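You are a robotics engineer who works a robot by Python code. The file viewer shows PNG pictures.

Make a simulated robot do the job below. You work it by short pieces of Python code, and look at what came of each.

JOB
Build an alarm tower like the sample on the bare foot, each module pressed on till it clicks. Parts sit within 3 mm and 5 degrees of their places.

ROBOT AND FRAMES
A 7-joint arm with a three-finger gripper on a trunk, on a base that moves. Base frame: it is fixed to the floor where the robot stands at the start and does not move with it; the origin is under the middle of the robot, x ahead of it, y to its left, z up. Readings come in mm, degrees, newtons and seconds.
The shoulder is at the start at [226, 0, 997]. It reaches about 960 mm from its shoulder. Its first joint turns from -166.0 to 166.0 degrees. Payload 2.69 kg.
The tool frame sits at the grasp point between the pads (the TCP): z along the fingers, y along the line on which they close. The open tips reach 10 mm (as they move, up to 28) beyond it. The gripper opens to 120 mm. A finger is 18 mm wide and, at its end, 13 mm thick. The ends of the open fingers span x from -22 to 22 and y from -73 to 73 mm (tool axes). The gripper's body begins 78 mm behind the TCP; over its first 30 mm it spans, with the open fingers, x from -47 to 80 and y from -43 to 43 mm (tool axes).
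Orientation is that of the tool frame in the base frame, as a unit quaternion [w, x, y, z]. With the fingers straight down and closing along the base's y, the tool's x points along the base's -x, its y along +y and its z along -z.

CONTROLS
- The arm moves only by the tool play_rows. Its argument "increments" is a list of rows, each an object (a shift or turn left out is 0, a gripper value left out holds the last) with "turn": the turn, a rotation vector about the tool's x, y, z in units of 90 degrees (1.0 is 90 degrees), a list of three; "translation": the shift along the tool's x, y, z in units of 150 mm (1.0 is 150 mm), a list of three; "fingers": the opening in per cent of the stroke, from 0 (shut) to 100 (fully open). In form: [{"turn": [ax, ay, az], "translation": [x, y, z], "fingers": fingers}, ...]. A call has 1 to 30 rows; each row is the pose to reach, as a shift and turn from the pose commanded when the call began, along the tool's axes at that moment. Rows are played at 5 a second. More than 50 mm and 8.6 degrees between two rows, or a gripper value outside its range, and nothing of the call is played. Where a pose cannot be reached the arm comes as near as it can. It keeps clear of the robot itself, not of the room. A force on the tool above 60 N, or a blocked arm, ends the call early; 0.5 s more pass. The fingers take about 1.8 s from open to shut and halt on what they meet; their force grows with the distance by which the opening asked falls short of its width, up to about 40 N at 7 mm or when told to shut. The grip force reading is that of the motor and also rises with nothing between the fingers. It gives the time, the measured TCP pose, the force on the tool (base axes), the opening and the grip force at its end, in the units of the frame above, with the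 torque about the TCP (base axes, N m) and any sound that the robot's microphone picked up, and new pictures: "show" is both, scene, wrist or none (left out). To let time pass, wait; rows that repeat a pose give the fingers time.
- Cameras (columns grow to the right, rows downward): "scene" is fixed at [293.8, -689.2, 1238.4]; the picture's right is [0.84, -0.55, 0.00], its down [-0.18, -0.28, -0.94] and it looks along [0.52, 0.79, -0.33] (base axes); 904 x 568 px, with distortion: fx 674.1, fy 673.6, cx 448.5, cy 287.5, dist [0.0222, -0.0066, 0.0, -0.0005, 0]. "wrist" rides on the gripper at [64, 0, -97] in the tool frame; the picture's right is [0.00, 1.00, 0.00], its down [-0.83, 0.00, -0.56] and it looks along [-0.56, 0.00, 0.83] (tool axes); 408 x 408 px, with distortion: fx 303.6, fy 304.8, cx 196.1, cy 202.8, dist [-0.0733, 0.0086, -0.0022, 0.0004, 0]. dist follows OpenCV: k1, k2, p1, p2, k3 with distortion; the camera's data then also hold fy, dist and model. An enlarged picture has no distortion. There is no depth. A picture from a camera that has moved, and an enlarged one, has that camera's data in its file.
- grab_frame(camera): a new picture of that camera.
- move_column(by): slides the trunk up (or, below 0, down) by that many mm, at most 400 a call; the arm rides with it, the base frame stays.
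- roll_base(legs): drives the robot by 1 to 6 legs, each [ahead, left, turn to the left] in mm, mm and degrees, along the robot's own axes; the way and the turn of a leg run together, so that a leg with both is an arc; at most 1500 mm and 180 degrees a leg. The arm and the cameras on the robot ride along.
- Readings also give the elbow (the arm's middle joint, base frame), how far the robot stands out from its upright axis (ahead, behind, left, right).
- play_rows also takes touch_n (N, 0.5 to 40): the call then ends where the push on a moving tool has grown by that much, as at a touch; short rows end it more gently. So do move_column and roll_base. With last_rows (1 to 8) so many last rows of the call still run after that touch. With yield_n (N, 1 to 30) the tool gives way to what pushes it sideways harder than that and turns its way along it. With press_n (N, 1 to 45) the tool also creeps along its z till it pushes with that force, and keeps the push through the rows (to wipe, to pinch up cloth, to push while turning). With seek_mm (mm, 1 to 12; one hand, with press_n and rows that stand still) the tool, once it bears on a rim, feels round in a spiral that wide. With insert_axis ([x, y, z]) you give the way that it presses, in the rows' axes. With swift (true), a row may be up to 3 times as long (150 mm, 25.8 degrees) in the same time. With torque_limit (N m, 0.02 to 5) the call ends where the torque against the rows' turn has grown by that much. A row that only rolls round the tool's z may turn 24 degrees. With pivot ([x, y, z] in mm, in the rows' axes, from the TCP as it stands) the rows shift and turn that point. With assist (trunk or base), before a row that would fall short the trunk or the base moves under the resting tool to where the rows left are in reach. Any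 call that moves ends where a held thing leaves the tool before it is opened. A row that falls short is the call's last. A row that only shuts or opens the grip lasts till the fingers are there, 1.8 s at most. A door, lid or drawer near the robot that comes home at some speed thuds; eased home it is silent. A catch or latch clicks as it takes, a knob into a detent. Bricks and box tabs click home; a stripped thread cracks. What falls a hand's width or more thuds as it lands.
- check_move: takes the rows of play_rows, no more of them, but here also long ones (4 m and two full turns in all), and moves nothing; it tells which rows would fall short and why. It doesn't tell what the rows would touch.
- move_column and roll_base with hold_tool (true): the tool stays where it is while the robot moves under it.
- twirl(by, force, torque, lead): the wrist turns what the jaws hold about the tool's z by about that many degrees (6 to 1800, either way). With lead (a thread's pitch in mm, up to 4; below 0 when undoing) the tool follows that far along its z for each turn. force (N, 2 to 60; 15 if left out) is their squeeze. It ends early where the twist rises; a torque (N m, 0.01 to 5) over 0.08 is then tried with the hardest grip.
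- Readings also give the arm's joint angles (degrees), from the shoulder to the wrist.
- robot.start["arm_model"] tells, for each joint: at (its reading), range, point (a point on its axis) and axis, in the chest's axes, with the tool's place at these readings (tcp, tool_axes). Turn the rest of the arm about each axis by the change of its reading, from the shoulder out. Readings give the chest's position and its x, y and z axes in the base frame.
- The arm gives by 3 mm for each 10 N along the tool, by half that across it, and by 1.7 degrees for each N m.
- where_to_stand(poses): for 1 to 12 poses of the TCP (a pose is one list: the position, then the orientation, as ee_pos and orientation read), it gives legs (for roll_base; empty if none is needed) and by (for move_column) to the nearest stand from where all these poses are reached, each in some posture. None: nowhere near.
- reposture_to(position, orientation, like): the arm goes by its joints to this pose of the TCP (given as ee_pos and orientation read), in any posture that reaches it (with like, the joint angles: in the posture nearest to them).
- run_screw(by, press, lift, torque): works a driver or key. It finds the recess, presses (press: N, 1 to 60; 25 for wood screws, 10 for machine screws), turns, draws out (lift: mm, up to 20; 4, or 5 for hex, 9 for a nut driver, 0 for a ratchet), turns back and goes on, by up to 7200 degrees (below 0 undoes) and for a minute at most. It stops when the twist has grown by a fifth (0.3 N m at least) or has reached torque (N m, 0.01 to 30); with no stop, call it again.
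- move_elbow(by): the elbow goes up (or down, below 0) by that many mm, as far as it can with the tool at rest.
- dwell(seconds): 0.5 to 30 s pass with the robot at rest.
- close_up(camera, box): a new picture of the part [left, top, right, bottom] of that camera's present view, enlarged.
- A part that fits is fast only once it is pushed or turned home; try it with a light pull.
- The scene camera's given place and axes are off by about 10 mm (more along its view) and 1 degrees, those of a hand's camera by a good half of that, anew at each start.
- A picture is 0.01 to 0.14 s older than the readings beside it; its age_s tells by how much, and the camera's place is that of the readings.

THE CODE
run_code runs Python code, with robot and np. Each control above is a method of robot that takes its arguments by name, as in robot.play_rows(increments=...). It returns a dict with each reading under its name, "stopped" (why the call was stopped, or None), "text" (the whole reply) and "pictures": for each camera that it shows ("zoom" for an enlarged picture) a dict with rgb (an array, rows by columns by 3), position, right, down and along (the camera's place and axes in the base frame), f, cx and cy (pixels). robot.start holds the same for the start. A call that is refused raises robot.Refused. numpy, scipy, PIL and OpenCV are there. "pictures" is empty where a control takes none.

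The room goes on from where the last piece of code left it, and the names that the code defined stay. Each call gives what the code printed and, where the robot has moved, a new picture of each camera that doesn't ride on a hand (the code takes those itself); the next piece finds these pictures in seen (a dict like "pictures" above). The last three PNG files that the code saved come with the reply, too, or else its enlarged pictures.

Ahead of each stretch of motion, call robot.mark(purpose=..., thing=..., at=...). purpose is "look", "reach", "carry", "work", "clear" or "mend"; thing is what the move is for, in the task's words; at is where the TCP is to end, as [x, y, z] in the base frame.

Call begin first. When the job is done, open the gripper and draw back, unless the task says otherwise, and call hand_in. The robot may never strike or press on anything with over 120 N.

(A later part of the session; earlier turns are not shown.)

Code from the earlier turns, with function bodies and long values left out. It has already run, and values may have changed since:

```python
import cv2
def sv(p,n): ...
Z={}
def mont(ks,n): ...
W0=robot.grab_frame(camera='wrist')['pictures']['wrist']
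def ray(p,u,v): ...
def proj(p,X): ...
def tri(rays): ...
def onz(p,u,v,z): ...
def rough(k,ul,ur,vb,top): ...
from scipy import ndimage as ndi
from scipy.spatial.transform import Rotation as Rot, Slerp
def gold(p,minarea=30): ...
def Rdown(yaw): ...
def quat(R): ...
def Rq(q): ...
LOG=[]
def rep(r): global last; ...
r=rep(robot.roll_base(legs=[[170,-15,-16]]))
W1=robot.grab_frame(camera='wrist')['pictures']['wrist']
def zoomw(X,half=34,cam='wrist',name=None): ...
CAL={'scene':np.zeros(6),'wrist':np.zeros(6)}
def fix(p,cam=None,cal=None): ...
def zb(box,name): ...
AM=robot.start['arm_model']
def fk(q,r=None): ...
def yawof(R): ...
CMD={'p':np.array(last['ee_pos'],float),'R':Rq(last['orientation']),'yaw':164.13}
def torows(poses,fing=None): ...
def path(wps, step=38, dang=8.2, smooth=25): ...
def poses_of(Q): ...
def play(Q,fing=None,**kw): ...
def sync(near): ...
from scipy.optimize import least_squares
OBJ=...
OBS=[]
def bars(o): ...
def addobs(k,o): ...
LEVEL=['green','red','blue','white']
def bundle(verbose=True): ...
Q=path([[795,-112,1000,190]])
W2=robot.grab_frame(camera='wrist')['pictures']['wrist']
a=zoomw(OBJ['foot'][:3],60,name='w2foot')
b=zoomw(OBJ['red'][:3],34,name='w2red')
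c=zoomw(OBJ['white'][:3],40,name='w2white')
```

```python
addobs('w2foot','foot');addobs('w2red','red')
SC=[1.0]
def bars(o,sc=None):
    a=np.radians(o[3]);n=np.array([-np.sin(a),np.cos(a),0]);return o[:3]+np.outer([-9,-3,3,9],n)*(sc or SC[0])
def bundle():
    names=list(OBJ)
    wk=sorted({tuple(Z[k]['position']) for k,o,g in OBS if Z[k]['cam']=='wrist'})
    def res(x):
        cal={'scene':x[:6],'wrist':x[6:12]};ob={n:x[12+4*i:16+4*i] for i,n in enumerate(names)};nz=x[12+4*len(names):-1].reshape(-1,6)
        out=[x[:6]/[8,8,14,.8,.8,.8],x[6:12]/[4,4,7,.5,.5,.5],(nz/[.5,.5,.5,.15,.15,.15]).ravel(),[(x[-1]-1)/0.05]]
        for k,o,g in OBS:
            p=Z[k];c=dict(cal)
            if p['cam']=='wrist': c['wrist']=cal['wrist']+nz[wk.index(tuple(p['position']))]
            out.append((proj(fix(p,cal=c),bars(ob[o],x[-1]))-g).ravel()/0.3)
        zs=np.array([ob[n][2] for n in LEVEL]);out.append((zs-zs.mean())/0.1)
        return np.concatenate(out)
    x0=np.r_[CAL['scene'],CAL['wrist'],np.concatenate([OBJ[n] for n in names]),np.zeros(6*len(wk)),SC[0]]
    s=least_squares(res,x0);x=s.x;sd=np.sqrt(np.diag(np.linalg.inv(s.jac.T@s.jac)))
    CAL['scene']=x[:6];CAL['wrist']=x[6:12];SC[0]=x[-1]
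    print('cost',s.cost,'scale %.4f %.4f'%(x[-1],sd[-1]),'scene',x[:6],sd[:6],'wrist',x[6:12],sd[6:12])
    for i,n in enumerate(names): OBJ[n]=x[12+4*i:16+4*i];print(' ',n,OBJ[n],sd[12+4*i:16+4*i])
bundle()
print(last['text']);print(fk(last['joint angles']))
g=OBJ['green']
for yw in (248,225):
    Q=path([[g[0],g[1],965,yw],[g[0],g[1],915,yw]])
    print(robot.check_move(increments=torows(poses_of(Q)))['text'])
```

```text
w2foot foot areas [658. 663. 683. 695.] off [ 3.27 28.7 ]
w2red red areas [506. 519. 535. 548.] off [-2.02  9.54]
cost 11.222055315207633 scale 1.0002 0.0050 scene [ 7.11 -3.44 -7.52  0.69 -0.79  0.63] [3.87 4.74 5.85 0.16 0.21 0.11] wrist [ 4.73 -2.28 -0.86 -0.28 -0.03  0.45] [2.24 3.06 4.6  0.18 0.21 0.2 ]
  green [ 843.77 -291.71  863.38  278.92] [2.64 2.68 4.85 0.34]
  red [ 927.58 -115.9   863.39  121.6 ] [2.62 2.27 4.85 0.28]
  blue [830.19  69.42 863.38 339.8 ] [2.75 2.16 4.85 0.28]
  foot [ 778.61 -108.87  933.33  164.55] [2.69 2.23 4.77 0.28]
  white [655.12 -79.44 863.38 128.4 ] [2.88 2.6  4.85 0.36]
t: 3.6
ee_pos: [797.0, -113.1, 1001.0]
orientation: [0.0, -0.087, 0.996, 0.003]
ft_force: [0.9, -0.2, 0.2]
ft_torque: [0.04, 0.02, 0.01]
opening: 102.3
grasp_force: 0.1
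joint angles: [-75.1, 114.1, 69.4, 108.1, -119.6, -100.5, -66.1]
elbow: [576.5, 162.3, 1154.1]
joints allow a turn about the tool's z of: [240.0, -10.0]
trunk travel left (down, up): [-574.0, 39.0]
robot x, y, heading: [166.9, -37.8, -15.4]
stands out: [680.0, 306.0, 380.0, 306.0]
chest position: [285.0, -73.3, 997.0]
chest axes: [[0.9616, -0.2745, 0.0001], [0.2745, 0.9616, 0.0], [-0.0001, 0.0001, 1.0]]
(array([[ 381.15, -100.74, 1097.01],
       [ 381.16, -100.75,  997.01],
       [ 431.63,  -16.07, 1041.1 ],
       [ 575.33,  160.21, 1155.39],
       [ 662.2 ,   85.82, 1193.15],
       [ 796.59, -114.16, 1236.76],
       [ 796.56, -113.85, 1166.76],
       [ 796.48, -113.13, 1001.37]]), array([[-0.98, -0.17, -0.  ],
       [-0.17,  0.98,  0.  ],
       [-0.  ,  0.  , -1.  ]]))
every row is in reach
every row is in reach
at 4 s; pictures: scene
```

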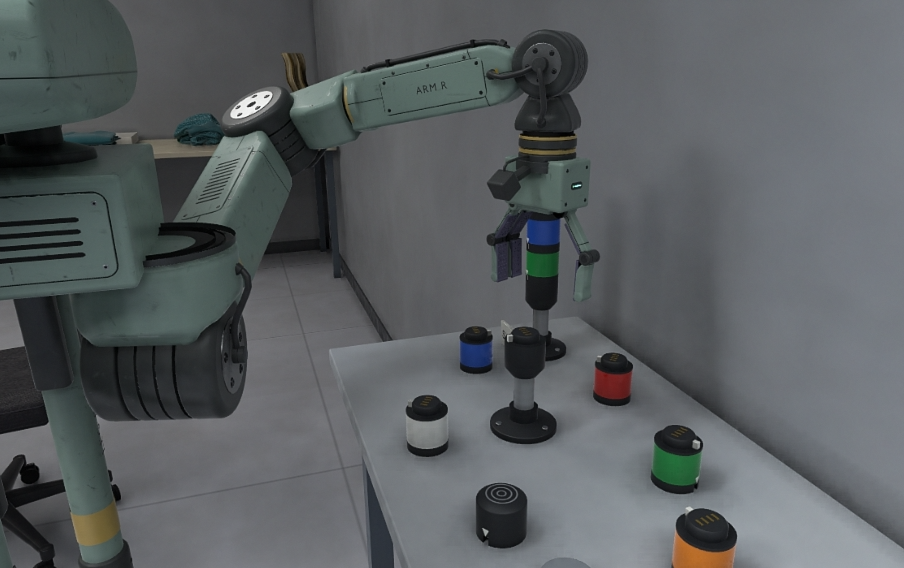

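```python
sync(190)
g=OBJ['green']
robot.mark(purpose='reach',thing='green module',at=[float(g[0]),float(g[1]),842])
Q=path([[g[0]-5,g[1]+20,970,240],[g[0],g[1],905,245]])
play(Q,np.linspace(85,64,len(Q)))
W3=robot.grab_frame(camera='wrist')['pictures']['wrist']
a=zoomw(OBJ['green'][:3],70,name='w3green')
sv(np.hstack([W3['rgb'],a['rgb']]),'a.png')
addobs('w3green','green');bundle()
s=zoomw(OBJ['green'][:3]+[0,0,10],70,'scene','s3');sv(s,'b.png')
```

```text
t 6.0 pos [840.5, -289.3, 903.7] yaw 244.93 tilt [0. 0.] F [0.3, -0.2, -0.1] T [-0.01, -0.01, -0.01] open 77.0 grip 0.0 stop None
  q [-46.0, 110.3, 86.0, 99.9, -110.7, -90.2, -135.5] elbow [690.0, 38.5, 1124.9] chest [285.1, -73.4, 997.7]
   joints allow a turn about the tool's z of : [310.0, -40.0]
Traceback (most recent call last):
  File "code10", line 10, in <module>
    addobs('w3green','green');bundle()
    ~~~~~~^^^^^^^^^^^^^^^^^^^
  File "code8", line 9, in addobs
    g=g[np.argsort(np.linalg.norm(g[:,:2]-e.mean(0),axis=1))[:4]]
                                  ~^^^^^^
IndexError: too many indices for array: array is 1-dimensional, but 2 were indexed
at 6 s; pictures: scene, a.png
```

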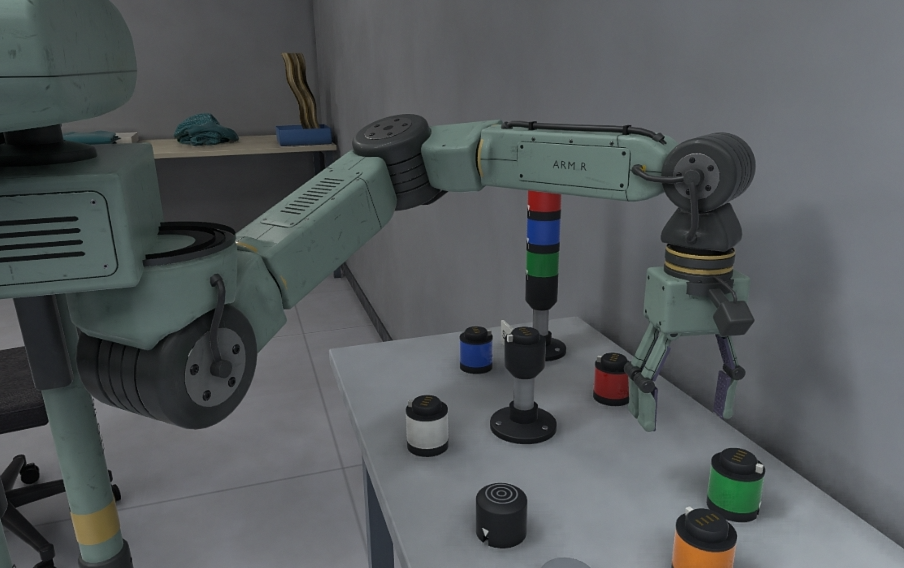

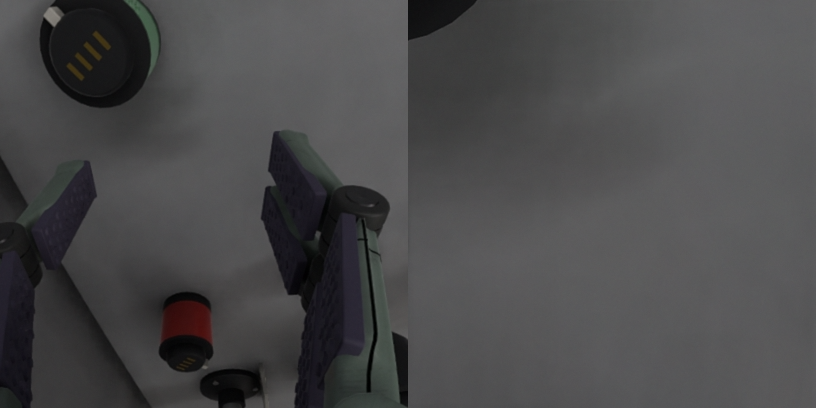

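```python
OBJ['green2']=np.r_[onz(fix(W3,'wrist'),88,56,863),279];print(OBJ['green2']);LEVEL.append('green2')
a=zoomw(OBJ['green2'][:3],60,name='w3green');b=zoomw(OBJ['red'][:3],36,name='w3red')
s=zoomw(OBJ['green2'][:3]+[0,0,-25],47,'scene','s3green');sv(s,'b.png')
sv(np.hstack([a['rgb'],b['rgb']]),'a.png')
addobs('w3green','green2');addobs('s3green','green2')
for o in ['red','blue','foot','white']:
    z=zoomw(OBJ[o][:3],47,'scene');gg=gold(z);e=proj(fix(z),bars(OBJ[o])).mean(0)
    gg=gg[np.argsort(np.linalg.norm(gg[:,:2]-e,axis=1))[:4]];print(o,gg[:,:2].mean(0)-e)
addobs('w3red','red');bundle()
print(Q);print(last['text'])
s=zoomw(np.array(last['ee_pos']),80,'scene','s3hand');sv(s,'c.png')
```

```text
[ 857.73 -351.87  863.    279.  ]
w3green green2 areas [1364. 1279. 1237. 1171.] off [-7.34 -8.43]
s3green green2 areas [441. 429. 424. 415.] off [10.67  9.17]
red [-0.24 -0.19]
blue [ 0.12 -0.31]
foot [-0.41 -0.06]
white [-0.23  0.2 ]
w3red red areas [357. 372. 382. 393.] off [-9.74  1.32]
cost 13.785028788316831 scale 1.0016 0.0042 scene [ 4.61 -3.87 -6.64  0.68 -0.74  0.62] [3.26 4.51 4.67 0.1  0.19 0.1 ] wrist [ 7.05 -2.67 -1.47 -0.25  0.02  0.38] [1.37 2.72 4.09 0.12 0.16 0.18]
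  green [ 843.45 -289.37  862.79  278.88] [1.25 1.26 4.65 0.32]
  red [ 927.45 -113.39  862.79  121.73] [0.95 0.8  4.65 0.24]
  blue [829.9   72.09 862.8  339.83] [1.33 1.03 4.65 0.27]
  foot [ 777.94 -106.59  933.02  164.59] [1.25 1.12 4.63 0.27]
  white [654.54 -76.77 862.79 128.36] [1.77 1.46 4.65 0.34]
  green2 [ 855.92 -352.65  862.79  286.84] [1.34 1.45 4.65 0.23]
[[ 799.53 -122.73  999.12  193.02]
 [ 804.6  -141.98  995.36  199.09]
 [ 810.94 -166.04  990.65  206.68]
 [ 817.28 -190.11  985.95  214.27]
 [ 823.62 -214.17  981.24  221.86]
 [ 829.96 -238.25  976.31  229.44]
 [ 836.36 -262.66  966.52  237.03]
 [ 841.04 -280.83  937.95  242.23]
 [ 842.9  -288.25  916.04  244.13]
 [ 843.77 -291.71  905.    245.  ]]
t: 6.0
ee_pos: [840.5, -289.3, 903.7]
orientation: [0.0, -0.537, 0.844, 0.0]
ft_force: [0.3, -0.2, -0.1]
ft_torque: [-0.01, -0.01, -0.01]
opening: 77.0
grasp_force: 0.0
joint angles: [-46.0, 110.3, 86.0, 99.9, -110.7, -90.2, -135.5]
elbow: [690.0, 38.5, 1124.9]
joints allow a turn about the tool's z of: [310.0, -40.0]
trunk travel left (down, up): [-574.0, 39.0]
robot x, y, heading: [167.0, -37.9, -15.4]
stands out: [780.0, 306.0, 306.0, 306.0]
chest position: [285.1, -73.4, 997.7]
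chest axes: [[0.9616, -0.2745, 0.0], [0.2745, 0.9616, 0.0], [0.0, 0.0, 1.0]]
at 6 s; pictures: b.png, a.png, c.png
```

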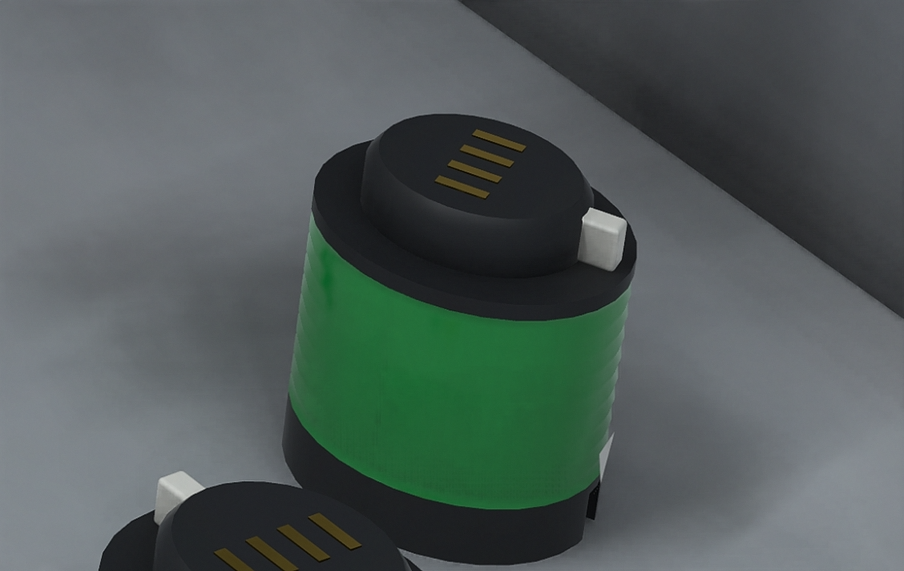

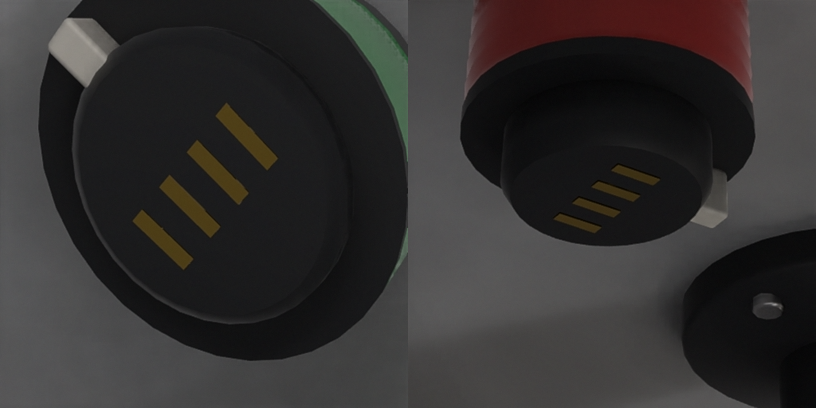

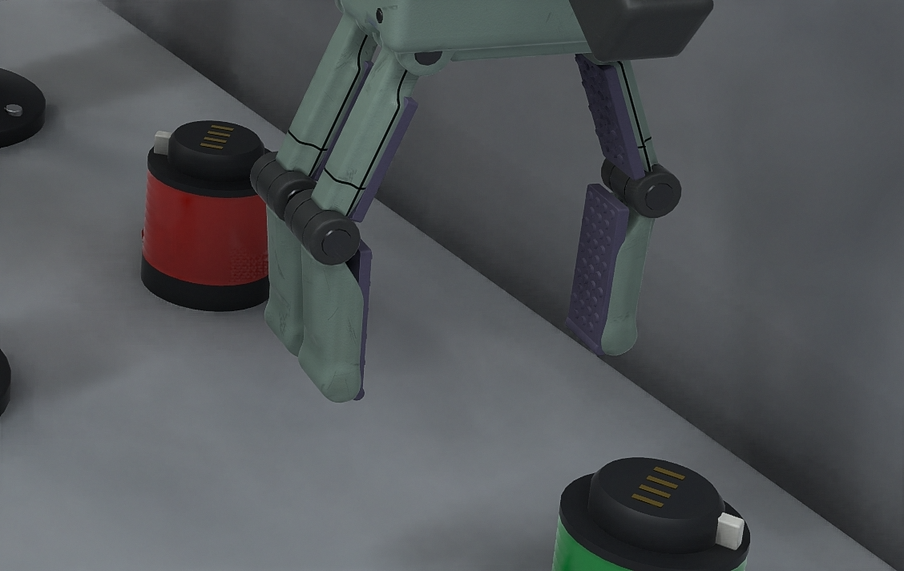

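```python
R0=Rq(robot.start['orientation']);p0=np.array(robot.start['ee_pos'])
T=np.array([[9,-60,10],[-9,-60,10],[22,60,10],[4,60,10],[-4,60,10],[-22,60,10.]])
print(proj(fix(W0,'wrist'),T@R0.T+p0),proj(fix(Z['grip0']),T@R0.T+p0))
CMD.update(p=np.array([841.0,-289.8,903.9]),R=Rdown(245),yaw=245.)
g=OBJ['green2']
Q=path([[g[0],g[1],902,250],[g[0],g[1],844,250]],step=22,smooth=9);print(Q)
robot.mark(purpose='reach',thing='green module',at=[float(g[0]),float(g[1]),844])
play(Q,64)
W4=robot.grab_frame(camera='wrist')['pictures']['wrist']
a=zoomw(g[:3],90,name='w4green')
sv(np.hstack([W4['rgb'],a['rgb']]),'a.png')
s=zoomw(g[:3]+[0,0,-20],60,'scene','s4');sv(s,'b.png')
addobs('w4green','green2');bundle()
```

```text
[[ 31.11 169.25]
 [ 43.33 205.76]
 [333.99 137.45]
 [323.46 178.69]
 [319.19 195.04]
 [310.4  228.04]] [[509.6  530.3 ]
 [554.73 522.84]
 [387.69 471.17]
 [429.97 464.88]
 [448.53 462.13]
 [489.74 456.  ]]
[[ 842.75 -297.17  903.68  245.59]
 [ 846.25 -311.91  903.23  246.76]
 [ 850.63 -330.33  902.66  248.22]
 [ 854.87 -348.22  899.28  249.65]
 [ 855.92 -352.61  881.51  250.  ]
 [ 855.92 -352.65  862.76  250.  ]
 [ 855.92 -352.65  850.25  250.  ]
 [ 855.92 -352.65  844.    250.  ]]
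t 8.2 pos [855.8, -354.0, 844.6] yaw 249.96 tilt [ 0.01 -0.41] F [0.1, -0.1, -0.4] T [-0.02, -0.01, 0.0] open 77.0 grip 0.1 stop None
  q [-35.5, 105.9, 92.9, 93.8, -105.8, -85.8, -143.3] elbow [721.1, -17.9, 1089.1] chest [285.1, -73.3, 997.7]
   joints allow a turn about the tool's z of : [310.0, -30.0]
w4green green2 areas [874. 931. 861. 728.] off [-138.12 -144.42]
cost 703.5905806912692 scale 1.0307 0.0038 scene [ 14.83  -4.08 -16.76   0.6   -0.7    0.35] [3.24 4.51 4.17 0.1  0.19 0.1 ] wrist [ 0.4   6.21  2.17 -0.22  0.62  0.21] [1.33 2.68 4.04 0.12 0.16 0.18]
  green [ 857.89 -296.35  859.53  279.17] [1.12 1.1  4.64 0.32]
  red [ 942.58 -117.71  859.56  121.78] [0.8  0.73 4.64 0.24]
  blue [841.85  69.04 859.49 340.09] [1.19 0.98 4.64 0.26]
  foot [ 789.71 -111.28  930.83  164.59] [1.08 1.07 4.62 0.26]
  white [663.95 -82.31 859.53 128.64] [1.56 1.42 4.64 0.34]
  green2 [ 871.01 -360.57  859.58  286.95] [1.23 1.25 4.64 0.21]
at 8 s; pictures: scene, a.png, b.png
```

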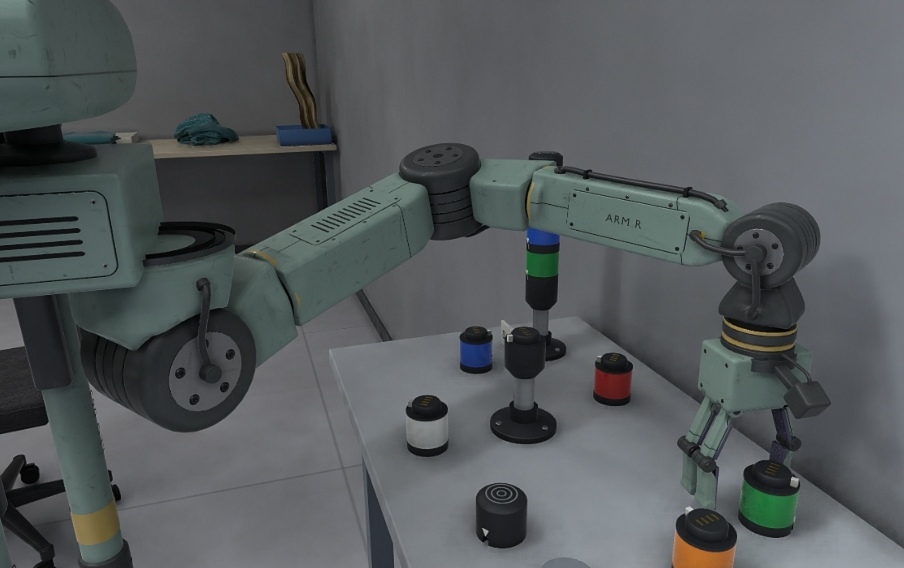

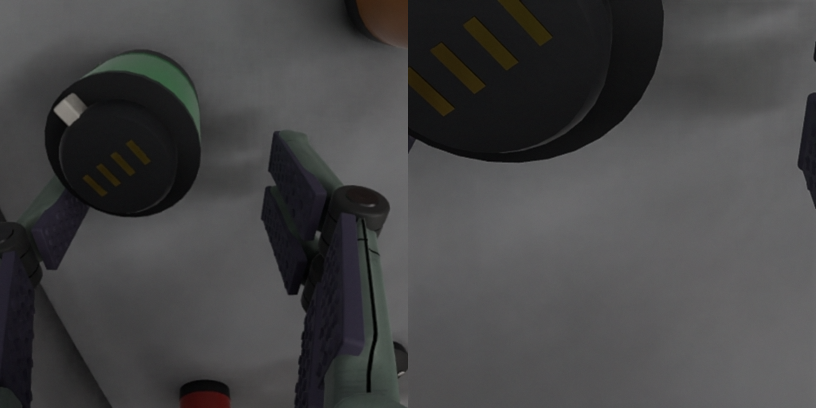

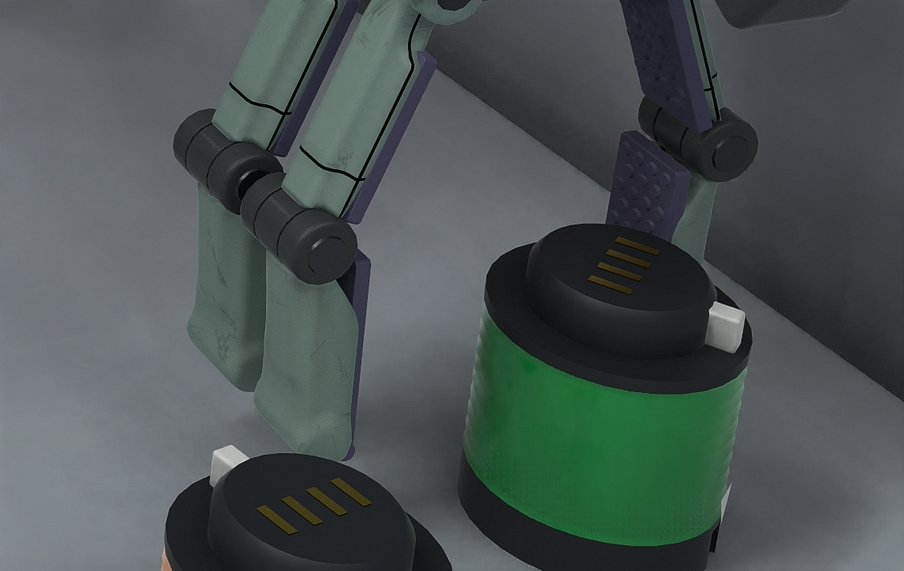

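```python
OBS.pop();bundle()
def locate(p,guess,free_z=False):
    g=gold(p);e=proj(fix(p),bars(guess))
    g=g[np.argsort(np.linalg.norm(g[:,:2]-e.mean(0),axis=1))[:4]];g=g[np.argsort(g[:,:2]@(e[-1]-e[0]))]
    f=lambda x:np.r_[(proj(fix(p),bars(x))-g[:,:2]).ravel(),(x[2]-guess[2])*(0.001 if free_z else 100)]
    s=least_squares(f,guess);return s.x
g3=np.r_[onz(fix(W4,'wrist'),117,169,OBJ['green2'][2]),287]
print(g3,locate(Z['s4'],g3))
a=zoomw(g3[:3],80,name='w4green');print(locate(a,g3),locate(a,g3,True))
rep(robot.dwell(seconds=1.0))
s=zoomw(g3[:3]+[0,0,-20],60,'scene','s5');sv(s,'b.png');print(locate(s,g3))
b=zoomw(g3[:3],80,name='w5green');print(locate(b,g3),locate(b,g3,True))
W5=robot.grab_frame(camera='wrist')['pictures']['wrist']
sv(np.hstack([W5['rgb'],a['rgb'],b['rgb']]),'a.png')
```

```text
cost 13.785028794003301 scale 1.0016 0.0042 scene [ 4.61 -3.87 -6.64  0.68 -0.74  0.62] [3.26 4.51 4.67 0.1  0.19 0.1 ] wrist [ 7.05 -2.67 -1.47 -0.25  0.02  0.38] [1.37 2.72 4.09 0.12 0.16 0.18]
  green [ 843.45 -289.37  862.79  278.88] [1.25 1.26 4.65 0.32]
  red [ 927.45 -113.39  862.79  121.73] [0.95 0.8  4.65 0.24]
  blue [829.9   72.09 862.8  339.83] [1.33 1.03 4.65 0.27]
  foot [ 777.94 -106.59  933.02  164.59] [1.25 1.12 4.63 0.27]
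  white [654.54 -76.77 862.79 128.36] [1.77 1.46 4.65 0.34]
  green2 [ 855.92 -352.65  862.79  286.84] [1.34 1.45 4.65 0.23]
[ 863.43 -381.85  862.79  287.  ] [ 862.84 -384.38  862.79  287.  ]
[ 863.89 -381.89  862.79  287.01] [ 863.78 -381.98  863.02  287.03]
t 9.2 pos [855.8, -354.0, 844.8] yaw 249.96 tilt [ 0.01 -0.41] F [0.1, -0.2, -0.1] T [0.0, -0.01, 0.03] open 77.0 grip 0.0 stop None
  q [-35.5, 105.9, 92.9, 93.8, -105.8, -85.9, -143.3] elbow [722.0, -22.2, 1094.2] chest [285.1, -73.3, 997.7]
   mean force : [-0.17, -0.21, -0.02]
[ 862.88 -384.36  862.79  286.93]
[ 863.93 -381.9   862.79  287.02] [ 863.81 -382.    863.05  287.04]
at 9 s; pictures: scene, b.png, a.png
```

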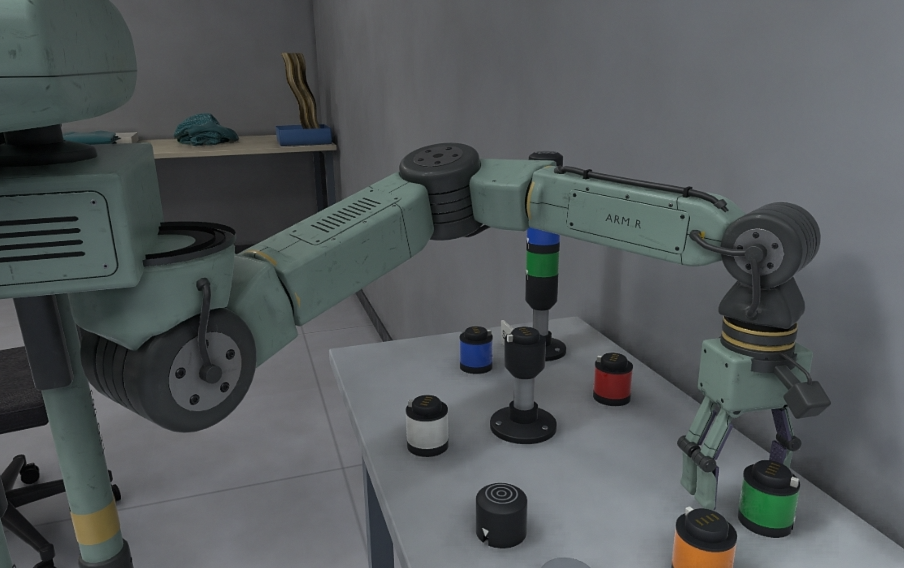

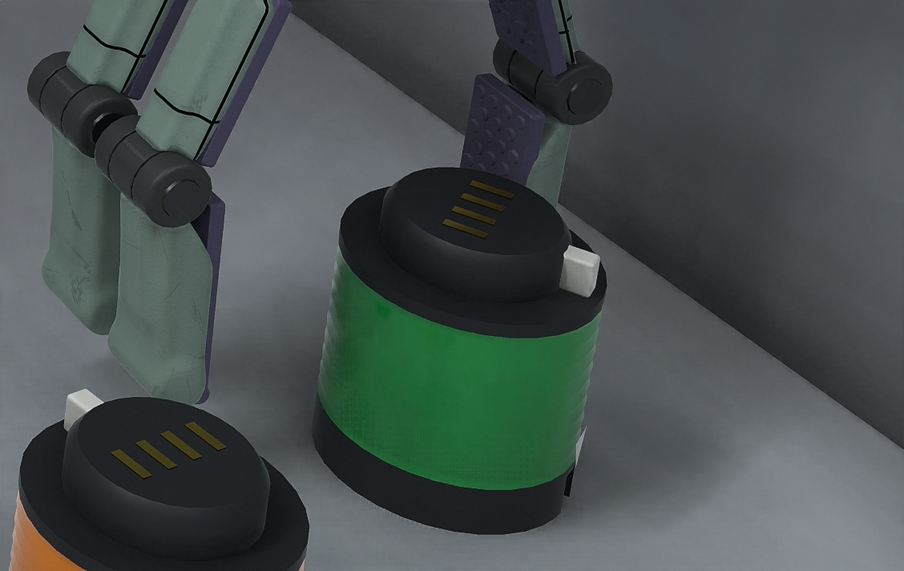

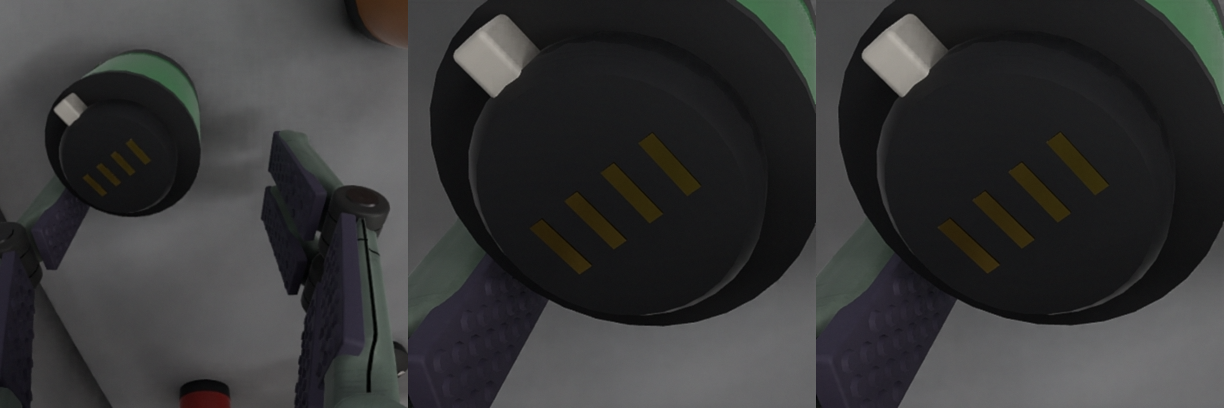

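```python
OBS[:]=[o for o in OBS if o[1]!='green2'];del OBJ['green2'];LEVEL.remove('green2')
OBJ['green3']=g3;LEVEL.append('green3');addobs('s5','green3');addobs('w5green','green3');bundle()
for L in LOG: print(np.degrees(fk(L['joint angles'],L)[1][:2,2]),fk(L['joint angles'],L)[0][-1]-L['ee_pos'])
def tilted(yaw,tx,ty): return Rot.from_rotvec(np.radians([ty,-tx,0])).as_matrix()@Rdown(yaw)
print(np.degrees(tilted(250,0.03,-0.36)[:2,2]))
CMD.update(p=np.array([856.3,-353.7,844.4]),R=tilted(250,0.03,-0.36),yaw=250.)
g=OBJ['green3'];Rt=Rdown(250);d=Rt.T@(g[:3]-CMD['p']);print(d)
mid=CMD['p']+Rt@[d[0]*0.35,d[1]*0.6,0]
Q=path([[mid[0],mid[1],843,250],[g[0],g[1],842,250]],step=12,smooth=5);print(Q)
robot.mark(purpose='reach',thing='green module',at=[float(g[0]),float(g[1]),842])
play(Q,64)
a=zoomw(g[:3],80,name='w6green');s=zoomw(g[:3]+[0,0,-20],60,'scene','s6');sv(s,'b.png')
print(locate(a,g),locate(s,g))
sv(np.hstack([robot.grab_frame(camera='wrist')['pictures']['wrist']['rgb'],a['rgb']]),'a.png')
```

```text
s5 green3 areas [256. 242. 228. 206.] off [9.65 6.64]
w5green green3 areas [1263. 1174. 1085. 1012.] off [-3.96  0.92]
cost 16.11673328099544 scale 1.0007 0.0040 scene [ 3.87 -4.61 -3.41  0.65 -0.72  0.63] [3.23 4.6  4.15 0.13 0.19 0.1 ] wrist [ 7.55 -2.95 -1.3  -0.33  0.14  0.48] [1.38 2.7  4.08 0.14 0.18 0.19]
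  green [ 843.58 -287.39  862.82  278.87] [1.16 1.13 4.66 0.33]
  red [ 927.23 -112.02  862.86  121.66] [0.86 0.83 4.66 0.24]
  blue [829.95  73.03 862.81 339.78] [1.26 1.08 4.66 0.27]
  foot [ 777.8  -105.5   933.14  164.54] [1.15 1.12 4.63 0.27]
  white [655.06 -75.25 862.82 128.35] [1.62 1.51 4.66 0.35]
  green3 [ 863.03 -382.16  862.81  286.96] [1.32 1.35 4.66 0.24]
[ 0.04 -0.02] [ 0.93 -0.02 -0.27]
[-0.01  0.25] [-0.52 -0.03  0.37]
[ 0.   -0.08] [ 0.61 -2.11 -0.09]
[ 0.02 -0.38] [ 0.04 -0.29  0.04]
[-0.01 -0.29] [-0.08  0.1  -0.16]
[ 0.03 -0.36]
[ 24.44 -16.06 -18.41]
[[ 858.04 -357.    844.    250.  ]
 [ 861.07 -363.81  843.24  250.  ]
 [ 862.64 -372.9   842.55  250.  ]
 [ 862.92 -379.07  842.18  250.  ]
 [ 863.03 -382.16  842.    250.  ]]
t 10.6 pos [863.7, -381.7, 842.4] yaw 250.05 tilt [-0.16  0.03] F [-0.2, 0.1, -0.9] T [0.05, -0.01, 0.01] open 77.0 grip 0.0 stop None
  q [-30.3, 105.8, 94.5, 88.5, -106.1, -86.2, -143.0] elbow [724.8, -48.9, 1093.5] chest [285.1, -73.3, 997.4]
   joints allow a turn about the tool's z of : [310.0, -30.0]
[ 863.23 -383.41  862.81  286.61] [ 863.11 -382.31  862.81  286.83]
at 11 s; pictures: scene, b.png, a.png
```

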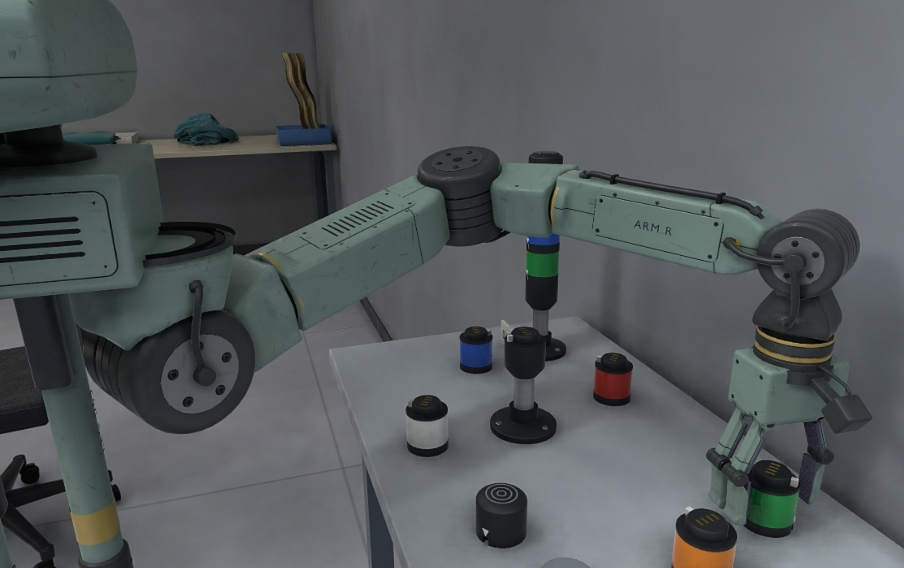

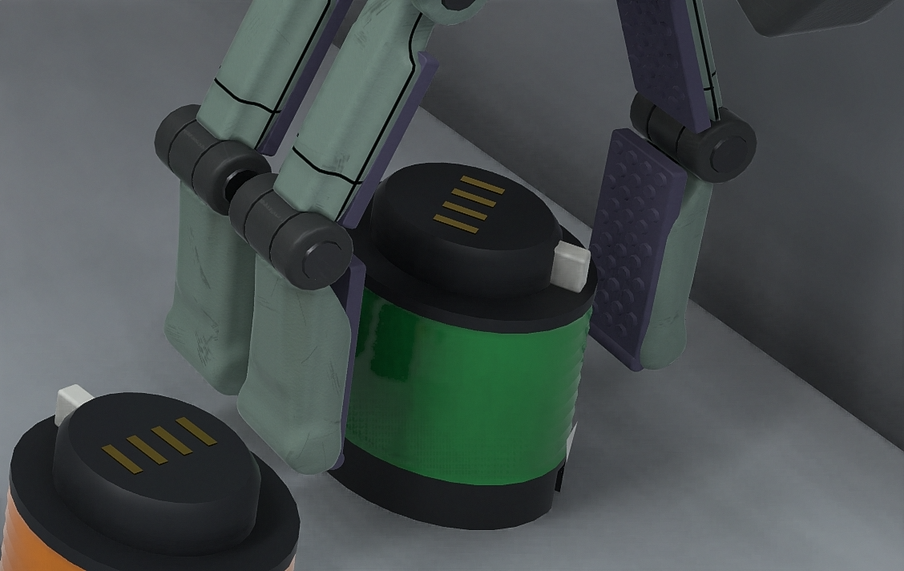

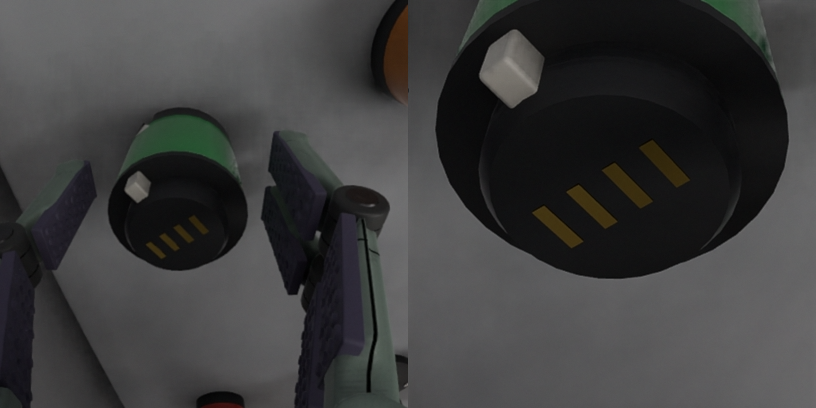

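```python
addobs('w6green','green3');bundle()
def here(n=1): return np.array([list(CMD['p'])+[CMD['yaw']]]*n)
play(here(),30)
def inhand(o):
    R=Rq(last['orientation']);return np.r_[R.T@(o[:3]-last['ee_pos']),(o[3]-yawof(R)+180)%360-180]
g=OBJ['green3']
a=zoomw(g[:3],80,name='w7green');s=zoomw(g[:3]+[0,0,-20],60,'scene','s7');sv(s,'b.png')
for o in (locate(a,g),locate(a,g,True),locate(s,g)): print(o,inhand(o))
sv(np.hstack([robot.grab_frame(camera='wrist')['pictures']['wrist']['rgb'],a['rgb']]),'a.png')
```

```text
w6green green3 areas [867. 812. 816. 778.] off [-4.97 -6.31]
cost 18.65696940631125 scale 1.0008 0.0038 scene [ 3.99 -4.33 -4.02  0.64 -0.71  0.62] [3.18 4.59 3.96 0.13 0.19 0.1 ] wrist [ 7.45 -3.05 -0.73 -0.33  0.08  0.46] [1.37 2.69 4.05 0.14 0.18 0.18]
  green [ 843.82 -287.88  862.46  278.85] [1.1  1.08 4.64 0.33]
  red [ 927.54 -112.42  862.49  121.65] [0.83 0.81 4.64 0.24]
  blue [830.17  72.69 862.45 339.79] [1.23 1.05 4.64 0.26]
  foot [ 778.08 -105.77  932.76  164.54] [1.09 1.11 4.62 0.27]
  white [655.17 -75.62 862.46 128.33] [1.55 1.5  4.64 0.35]
  green3 [ 863.28 -382.71  862.45  286.87] [1.25 1.26 4.64 0.23]
t 11.7 pos [863.7, -381.7, 842.5] yaw 250.05 tilt [-0.07  0.09] F [-0.8, 0.1, 0.2] T [-0.05, -0.01, -0.01] open 49.5 grip 39.6 stop None
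  q [-30.3, 105.8, 94.5, 88.6, -106.1, -86.1, -143.0] elbow [726.4, -46.5, 1094.0] chest [285.1, -73.3, 997.4]
   mean force : [-0.07, -0.17, -0.07]
   joints allow a turn about the tool's z of : [310.0, -30.0]
[ 863.73 -383.49  862.45  286.69] [  1.65  -0.61 -19.95  36.64]
[ 863.6  -383.77  862.81  286.77] [  1.96  -0.58 -20.31  36.72]
[ 863.62 -383.    862.45  287.19] [  1.22  -0.34 -19.95  37.14]
at 12 s; pictures: scene, b.png, a.png
```

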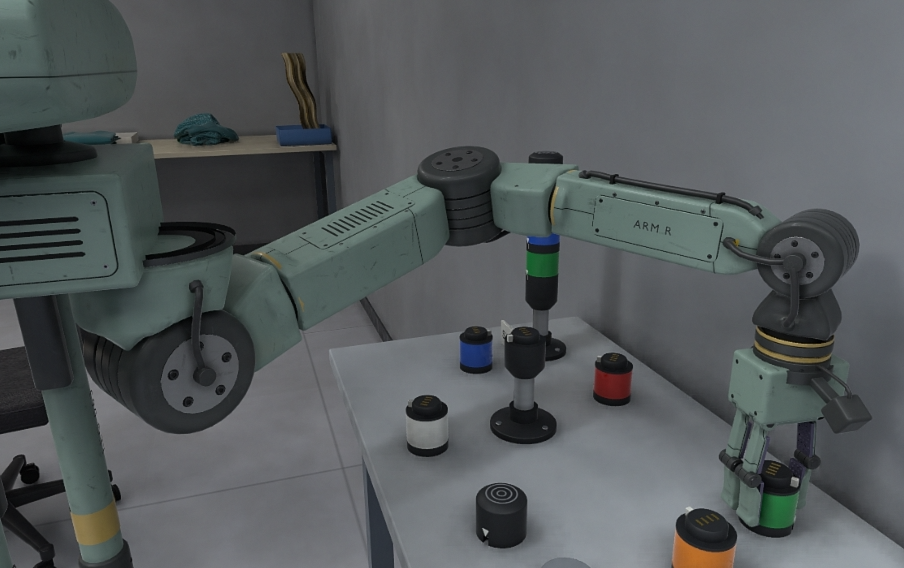

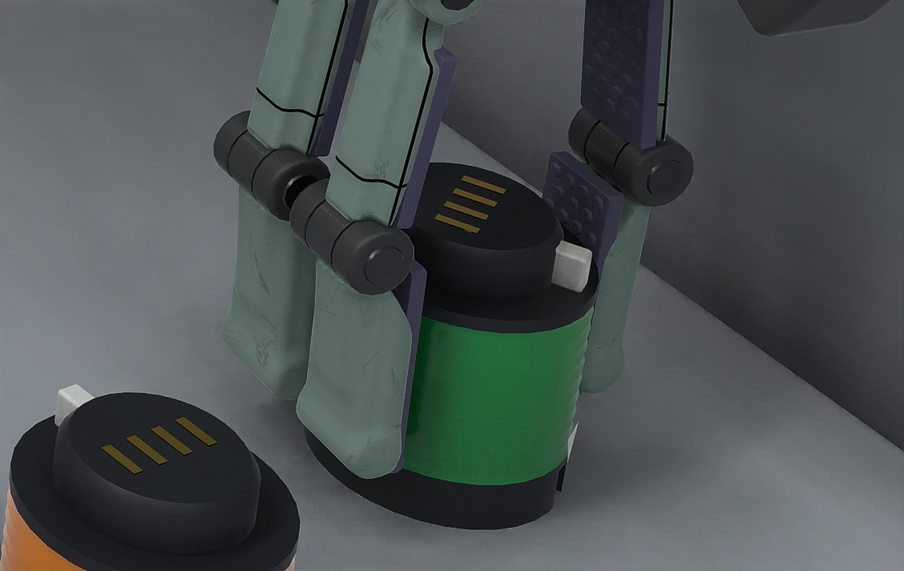

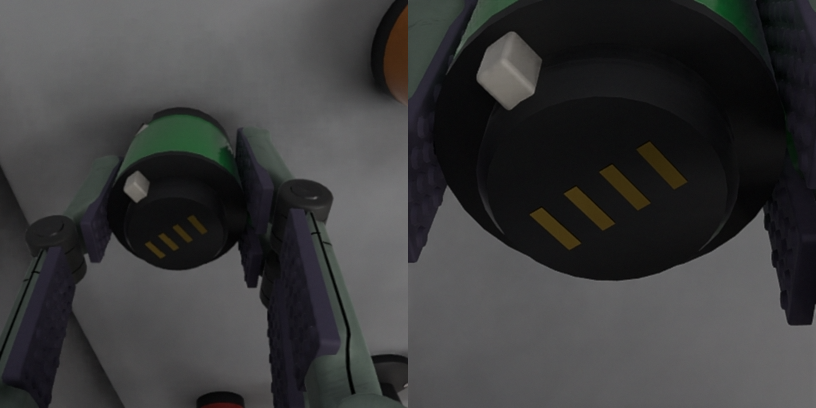

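```python
IH=np.array([1.6,-0.6,-20.0,36.7])
def target(base,IH,gap):
    yaw=base[3]-IH[3];p=base[:3]+[0,0,62+gap]-Rdown(yaw)@IH[:3];return np.r_[p,yaw]
t=target(OBJ['foot'],IH,9);print(t)
p=CMD['p']
Q=path([[p[0],p[1],885,248],[800,-185,1002,155],[t[0],t[1],1004,t[3]+2],t],smooth=18);print(Q)
rows=torows(poses_of(Q));c=robot.check_move(increments=rows)['text'];print(c);assert 'every row' in c
robot.mark(purpose='carry',thing='green module',at=[float(x) for x in t[:3]])
play(Q)
def held():
    R=Rq(last['orientation']);return np.r_[last['ee_pos']+R@IH[:3],yawof(R)+IH[3]]
g=held()
a=zoomw(g[:3],80,name='w8green');s=zoomw(g[:3]+[0,0,-50],50,'scene','s8');sv(s,'b.png')
for o in (locate(a,g),locate(a,g,True)): print(o,inhand(o))
k=OBJ['foot'][:3]+22*Rdown(OBJ['foot'][3])[:,0];b=zoomw(k,40,name='w8key')
sv(np.hstack([robot.grab_frame(camera='wrist')['pictures']['wrist']['rgb'],b['rgb']]),'a.png')
```

```text
[ 779.53 -106.67  983.76  127.84]
[[ 862.96 -381.94  856.6   249.23]
 [ 861.26 -376.62  884.49  245.56]
 [ 856.04 -360.29  897.95  237.69]
 [ 850.7  -343.59  907.89  229.81]
 [ 845.36 -326.89  917.8   221.93]
 [ 840.02 -310.19  927.71  214.05]
 [ 834.68 -293.49  937.62  206.17]
 [ 829.34 -276.79  947.53  198.3 ]
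 [ 824.   -260.09  957.44  190.42]
 [ 818.66 -243.38  967.35  182.54]
 [ 813.33 -226.68  977.26  174.66]
 [ 807.99 -209.98  987.17  166.78]
 [ 802.6  -192.96  996.71  158.91]
 [ 796.73 -172.32 1001.95  151.03]
 [ 790.36 -148.1  1002.94  143.15]
 [ 784.07 -124.03 1002.89  135.35]
 [ 780.5  -110.37  995.02  130.15]
 [ 779.53 -106.67  983.76  127.84]]
every row is in reach
t 15.9 pos [779.7, -107.8, 984.2] yaw 127.79 tilt [ 0.05 -0.15] F [-0.5, 0.4, -1.4] T [-0.01, -0.01, 0.0] open 49.5 grip 39.7 stop None
  q [-75.8, 107.2, 66.0, 113.1, -116.0, -103.9, -8.0] elbow [578.9, 177.4, 1119.7] chest [285.2, -72.2, 997.7]
   joints allow a turn about the tool's z of : [180.0, -40.0]
[ 779.25 -105.85 1004.2   164.4 ] [  1.77   0.82 -20.    36.61]
[ 778.88 -105.27 1005.    164.56] [  2.44   0.88 -20.8   36.77]
at 16 s; pictures: scene, b.png, a.png
```

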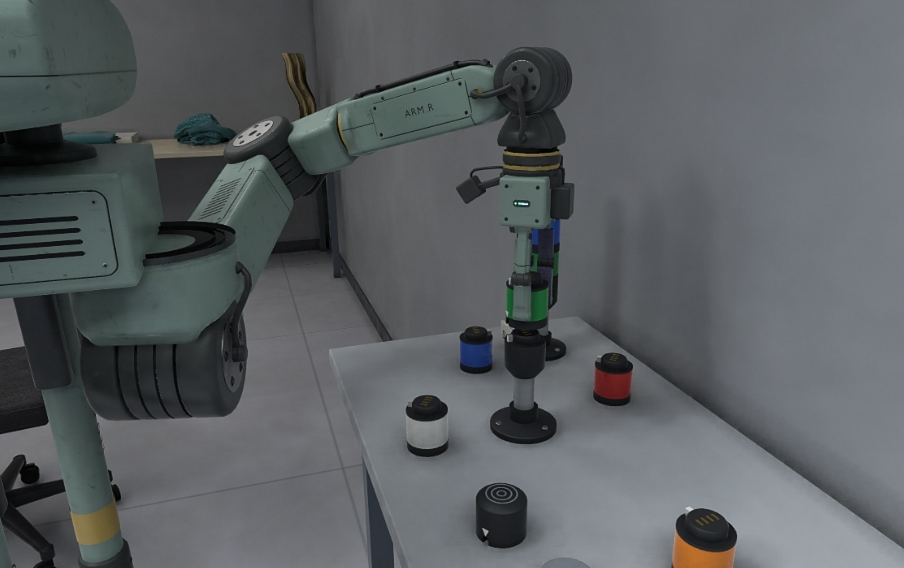

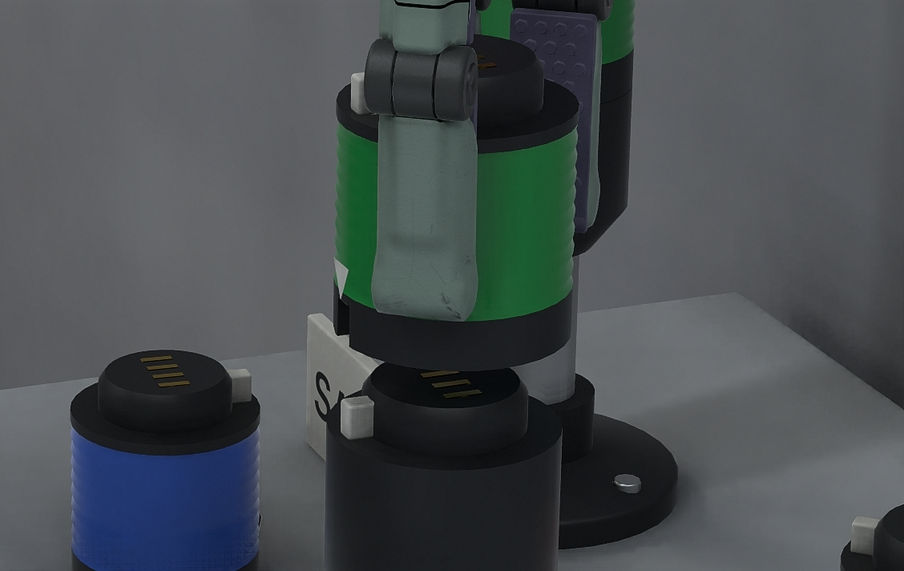

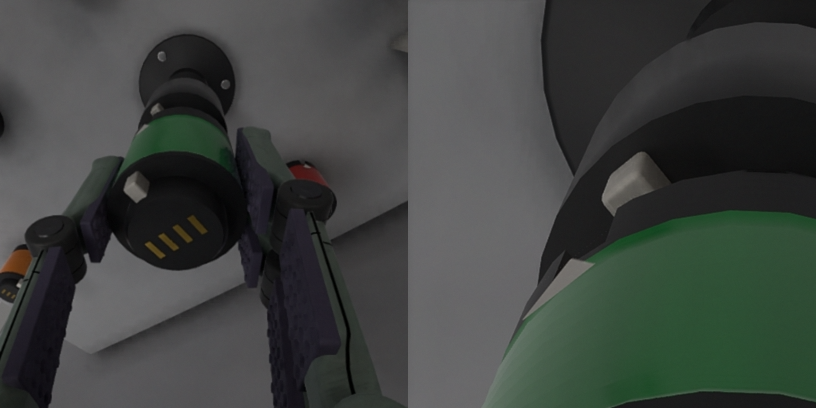

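```python
def circ(c,r,dz,a0=0,a1=360,n=90):
    a=np.radians(np.linspace(a0,a1,n));return np.array(c[:3])+np.stack([r*np.cos(a),r*np.sin(a),np.full(n,dz)],1)
def over(p,sets,scale=2,gain=1.8):
    im=cv2.resize(np.clip(255*(p['rgb']/255.*gain)**0.8,0,255).astype(np.uint8),None,fx=scale,fy=scale,interpolation=cv2.INTER_CUBIC)
    for X,col in sets:
        for u,v in proj(fix(p),X):
            if abs(u)<5000 and abs(v)<5000: cv2.circle(im,(int(round((u+.5)*scale-.5)),int(round((v+.5)*scale-.5))),1,col,-1)
    return im
def keyl(o,dz):
    return o[:3]+np.outer(np.linspace(17,28,12),Rdown(o[3])[:,0])+[0,0,dz]
F=OBJ['foot'];G=locate(Z['w8green'],held())
c=zoomw(F[:3]+15*Rdown(CMD['yaw'])[:,0],70,name='w8c')
sets=[(circ(F,25,-12),(255,255,0)),(keyl(F,-2),(255,255,0)),(circ(G,25,-62),(255,0,255)),(circ(G,25,-12),(255,0,255)),(keyl(G,-62),(255,0,255)),(keyl(G,-2),(255,0,255))]
sv(over(c,sets),'a.png');sv(over(Z['s8'],sets)[:,500:1300],'b.png')
print(last['ee_pos'],c['position'],Rq(last['orientation']).T@(c['position']-last['ee_pos']))
for k in ['w7green','w6green','w5green','w2foot']:
    print(Rq(Z[k]['q']).T@(Z[k]['position']-Z[k]['tcp']),(Rq(Z[k]['q']).T@Z[k]['along']*100))
print(gold(Z['w7green']),Z['w7green']['cx'],Z['w7green']['cy'],gold(Z['w8green']),Z['w8green']['cx'],Z['w8green']['cy'])
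```

```text
[779.7, -107.8, 984.2] [ 739.9  -56.4 1082.4] [ 64.74  -0.04 -98.37]
[ 64.44  -1.67 -97.98] [-55.46   0.41  83.2 ]
[ 64.56  -1.66 -97.77] [-55.61   0.4   83.1 ]
[ 62.07  -0.84 -97.28] [-55.69   0.24  83.06]
[ 64.31  -1.08 -97.64] [-55.52   0.37  83.16]
[[253.59 165.02 872.  ]
 [216.41 186.88 853.  ]
 [180.9  207.8  824.  ]
 [146.98 228.26 785.  ]] 250.6 110.7 [[271.66 167.74 902.  ]
 [234.81 189.41 863.  ]
 [199.28 210.72 822.  ]
 [165.11 230.83 792.  ]] 268.7 113.3
at 16 s; pictures: a.png, b.png
```

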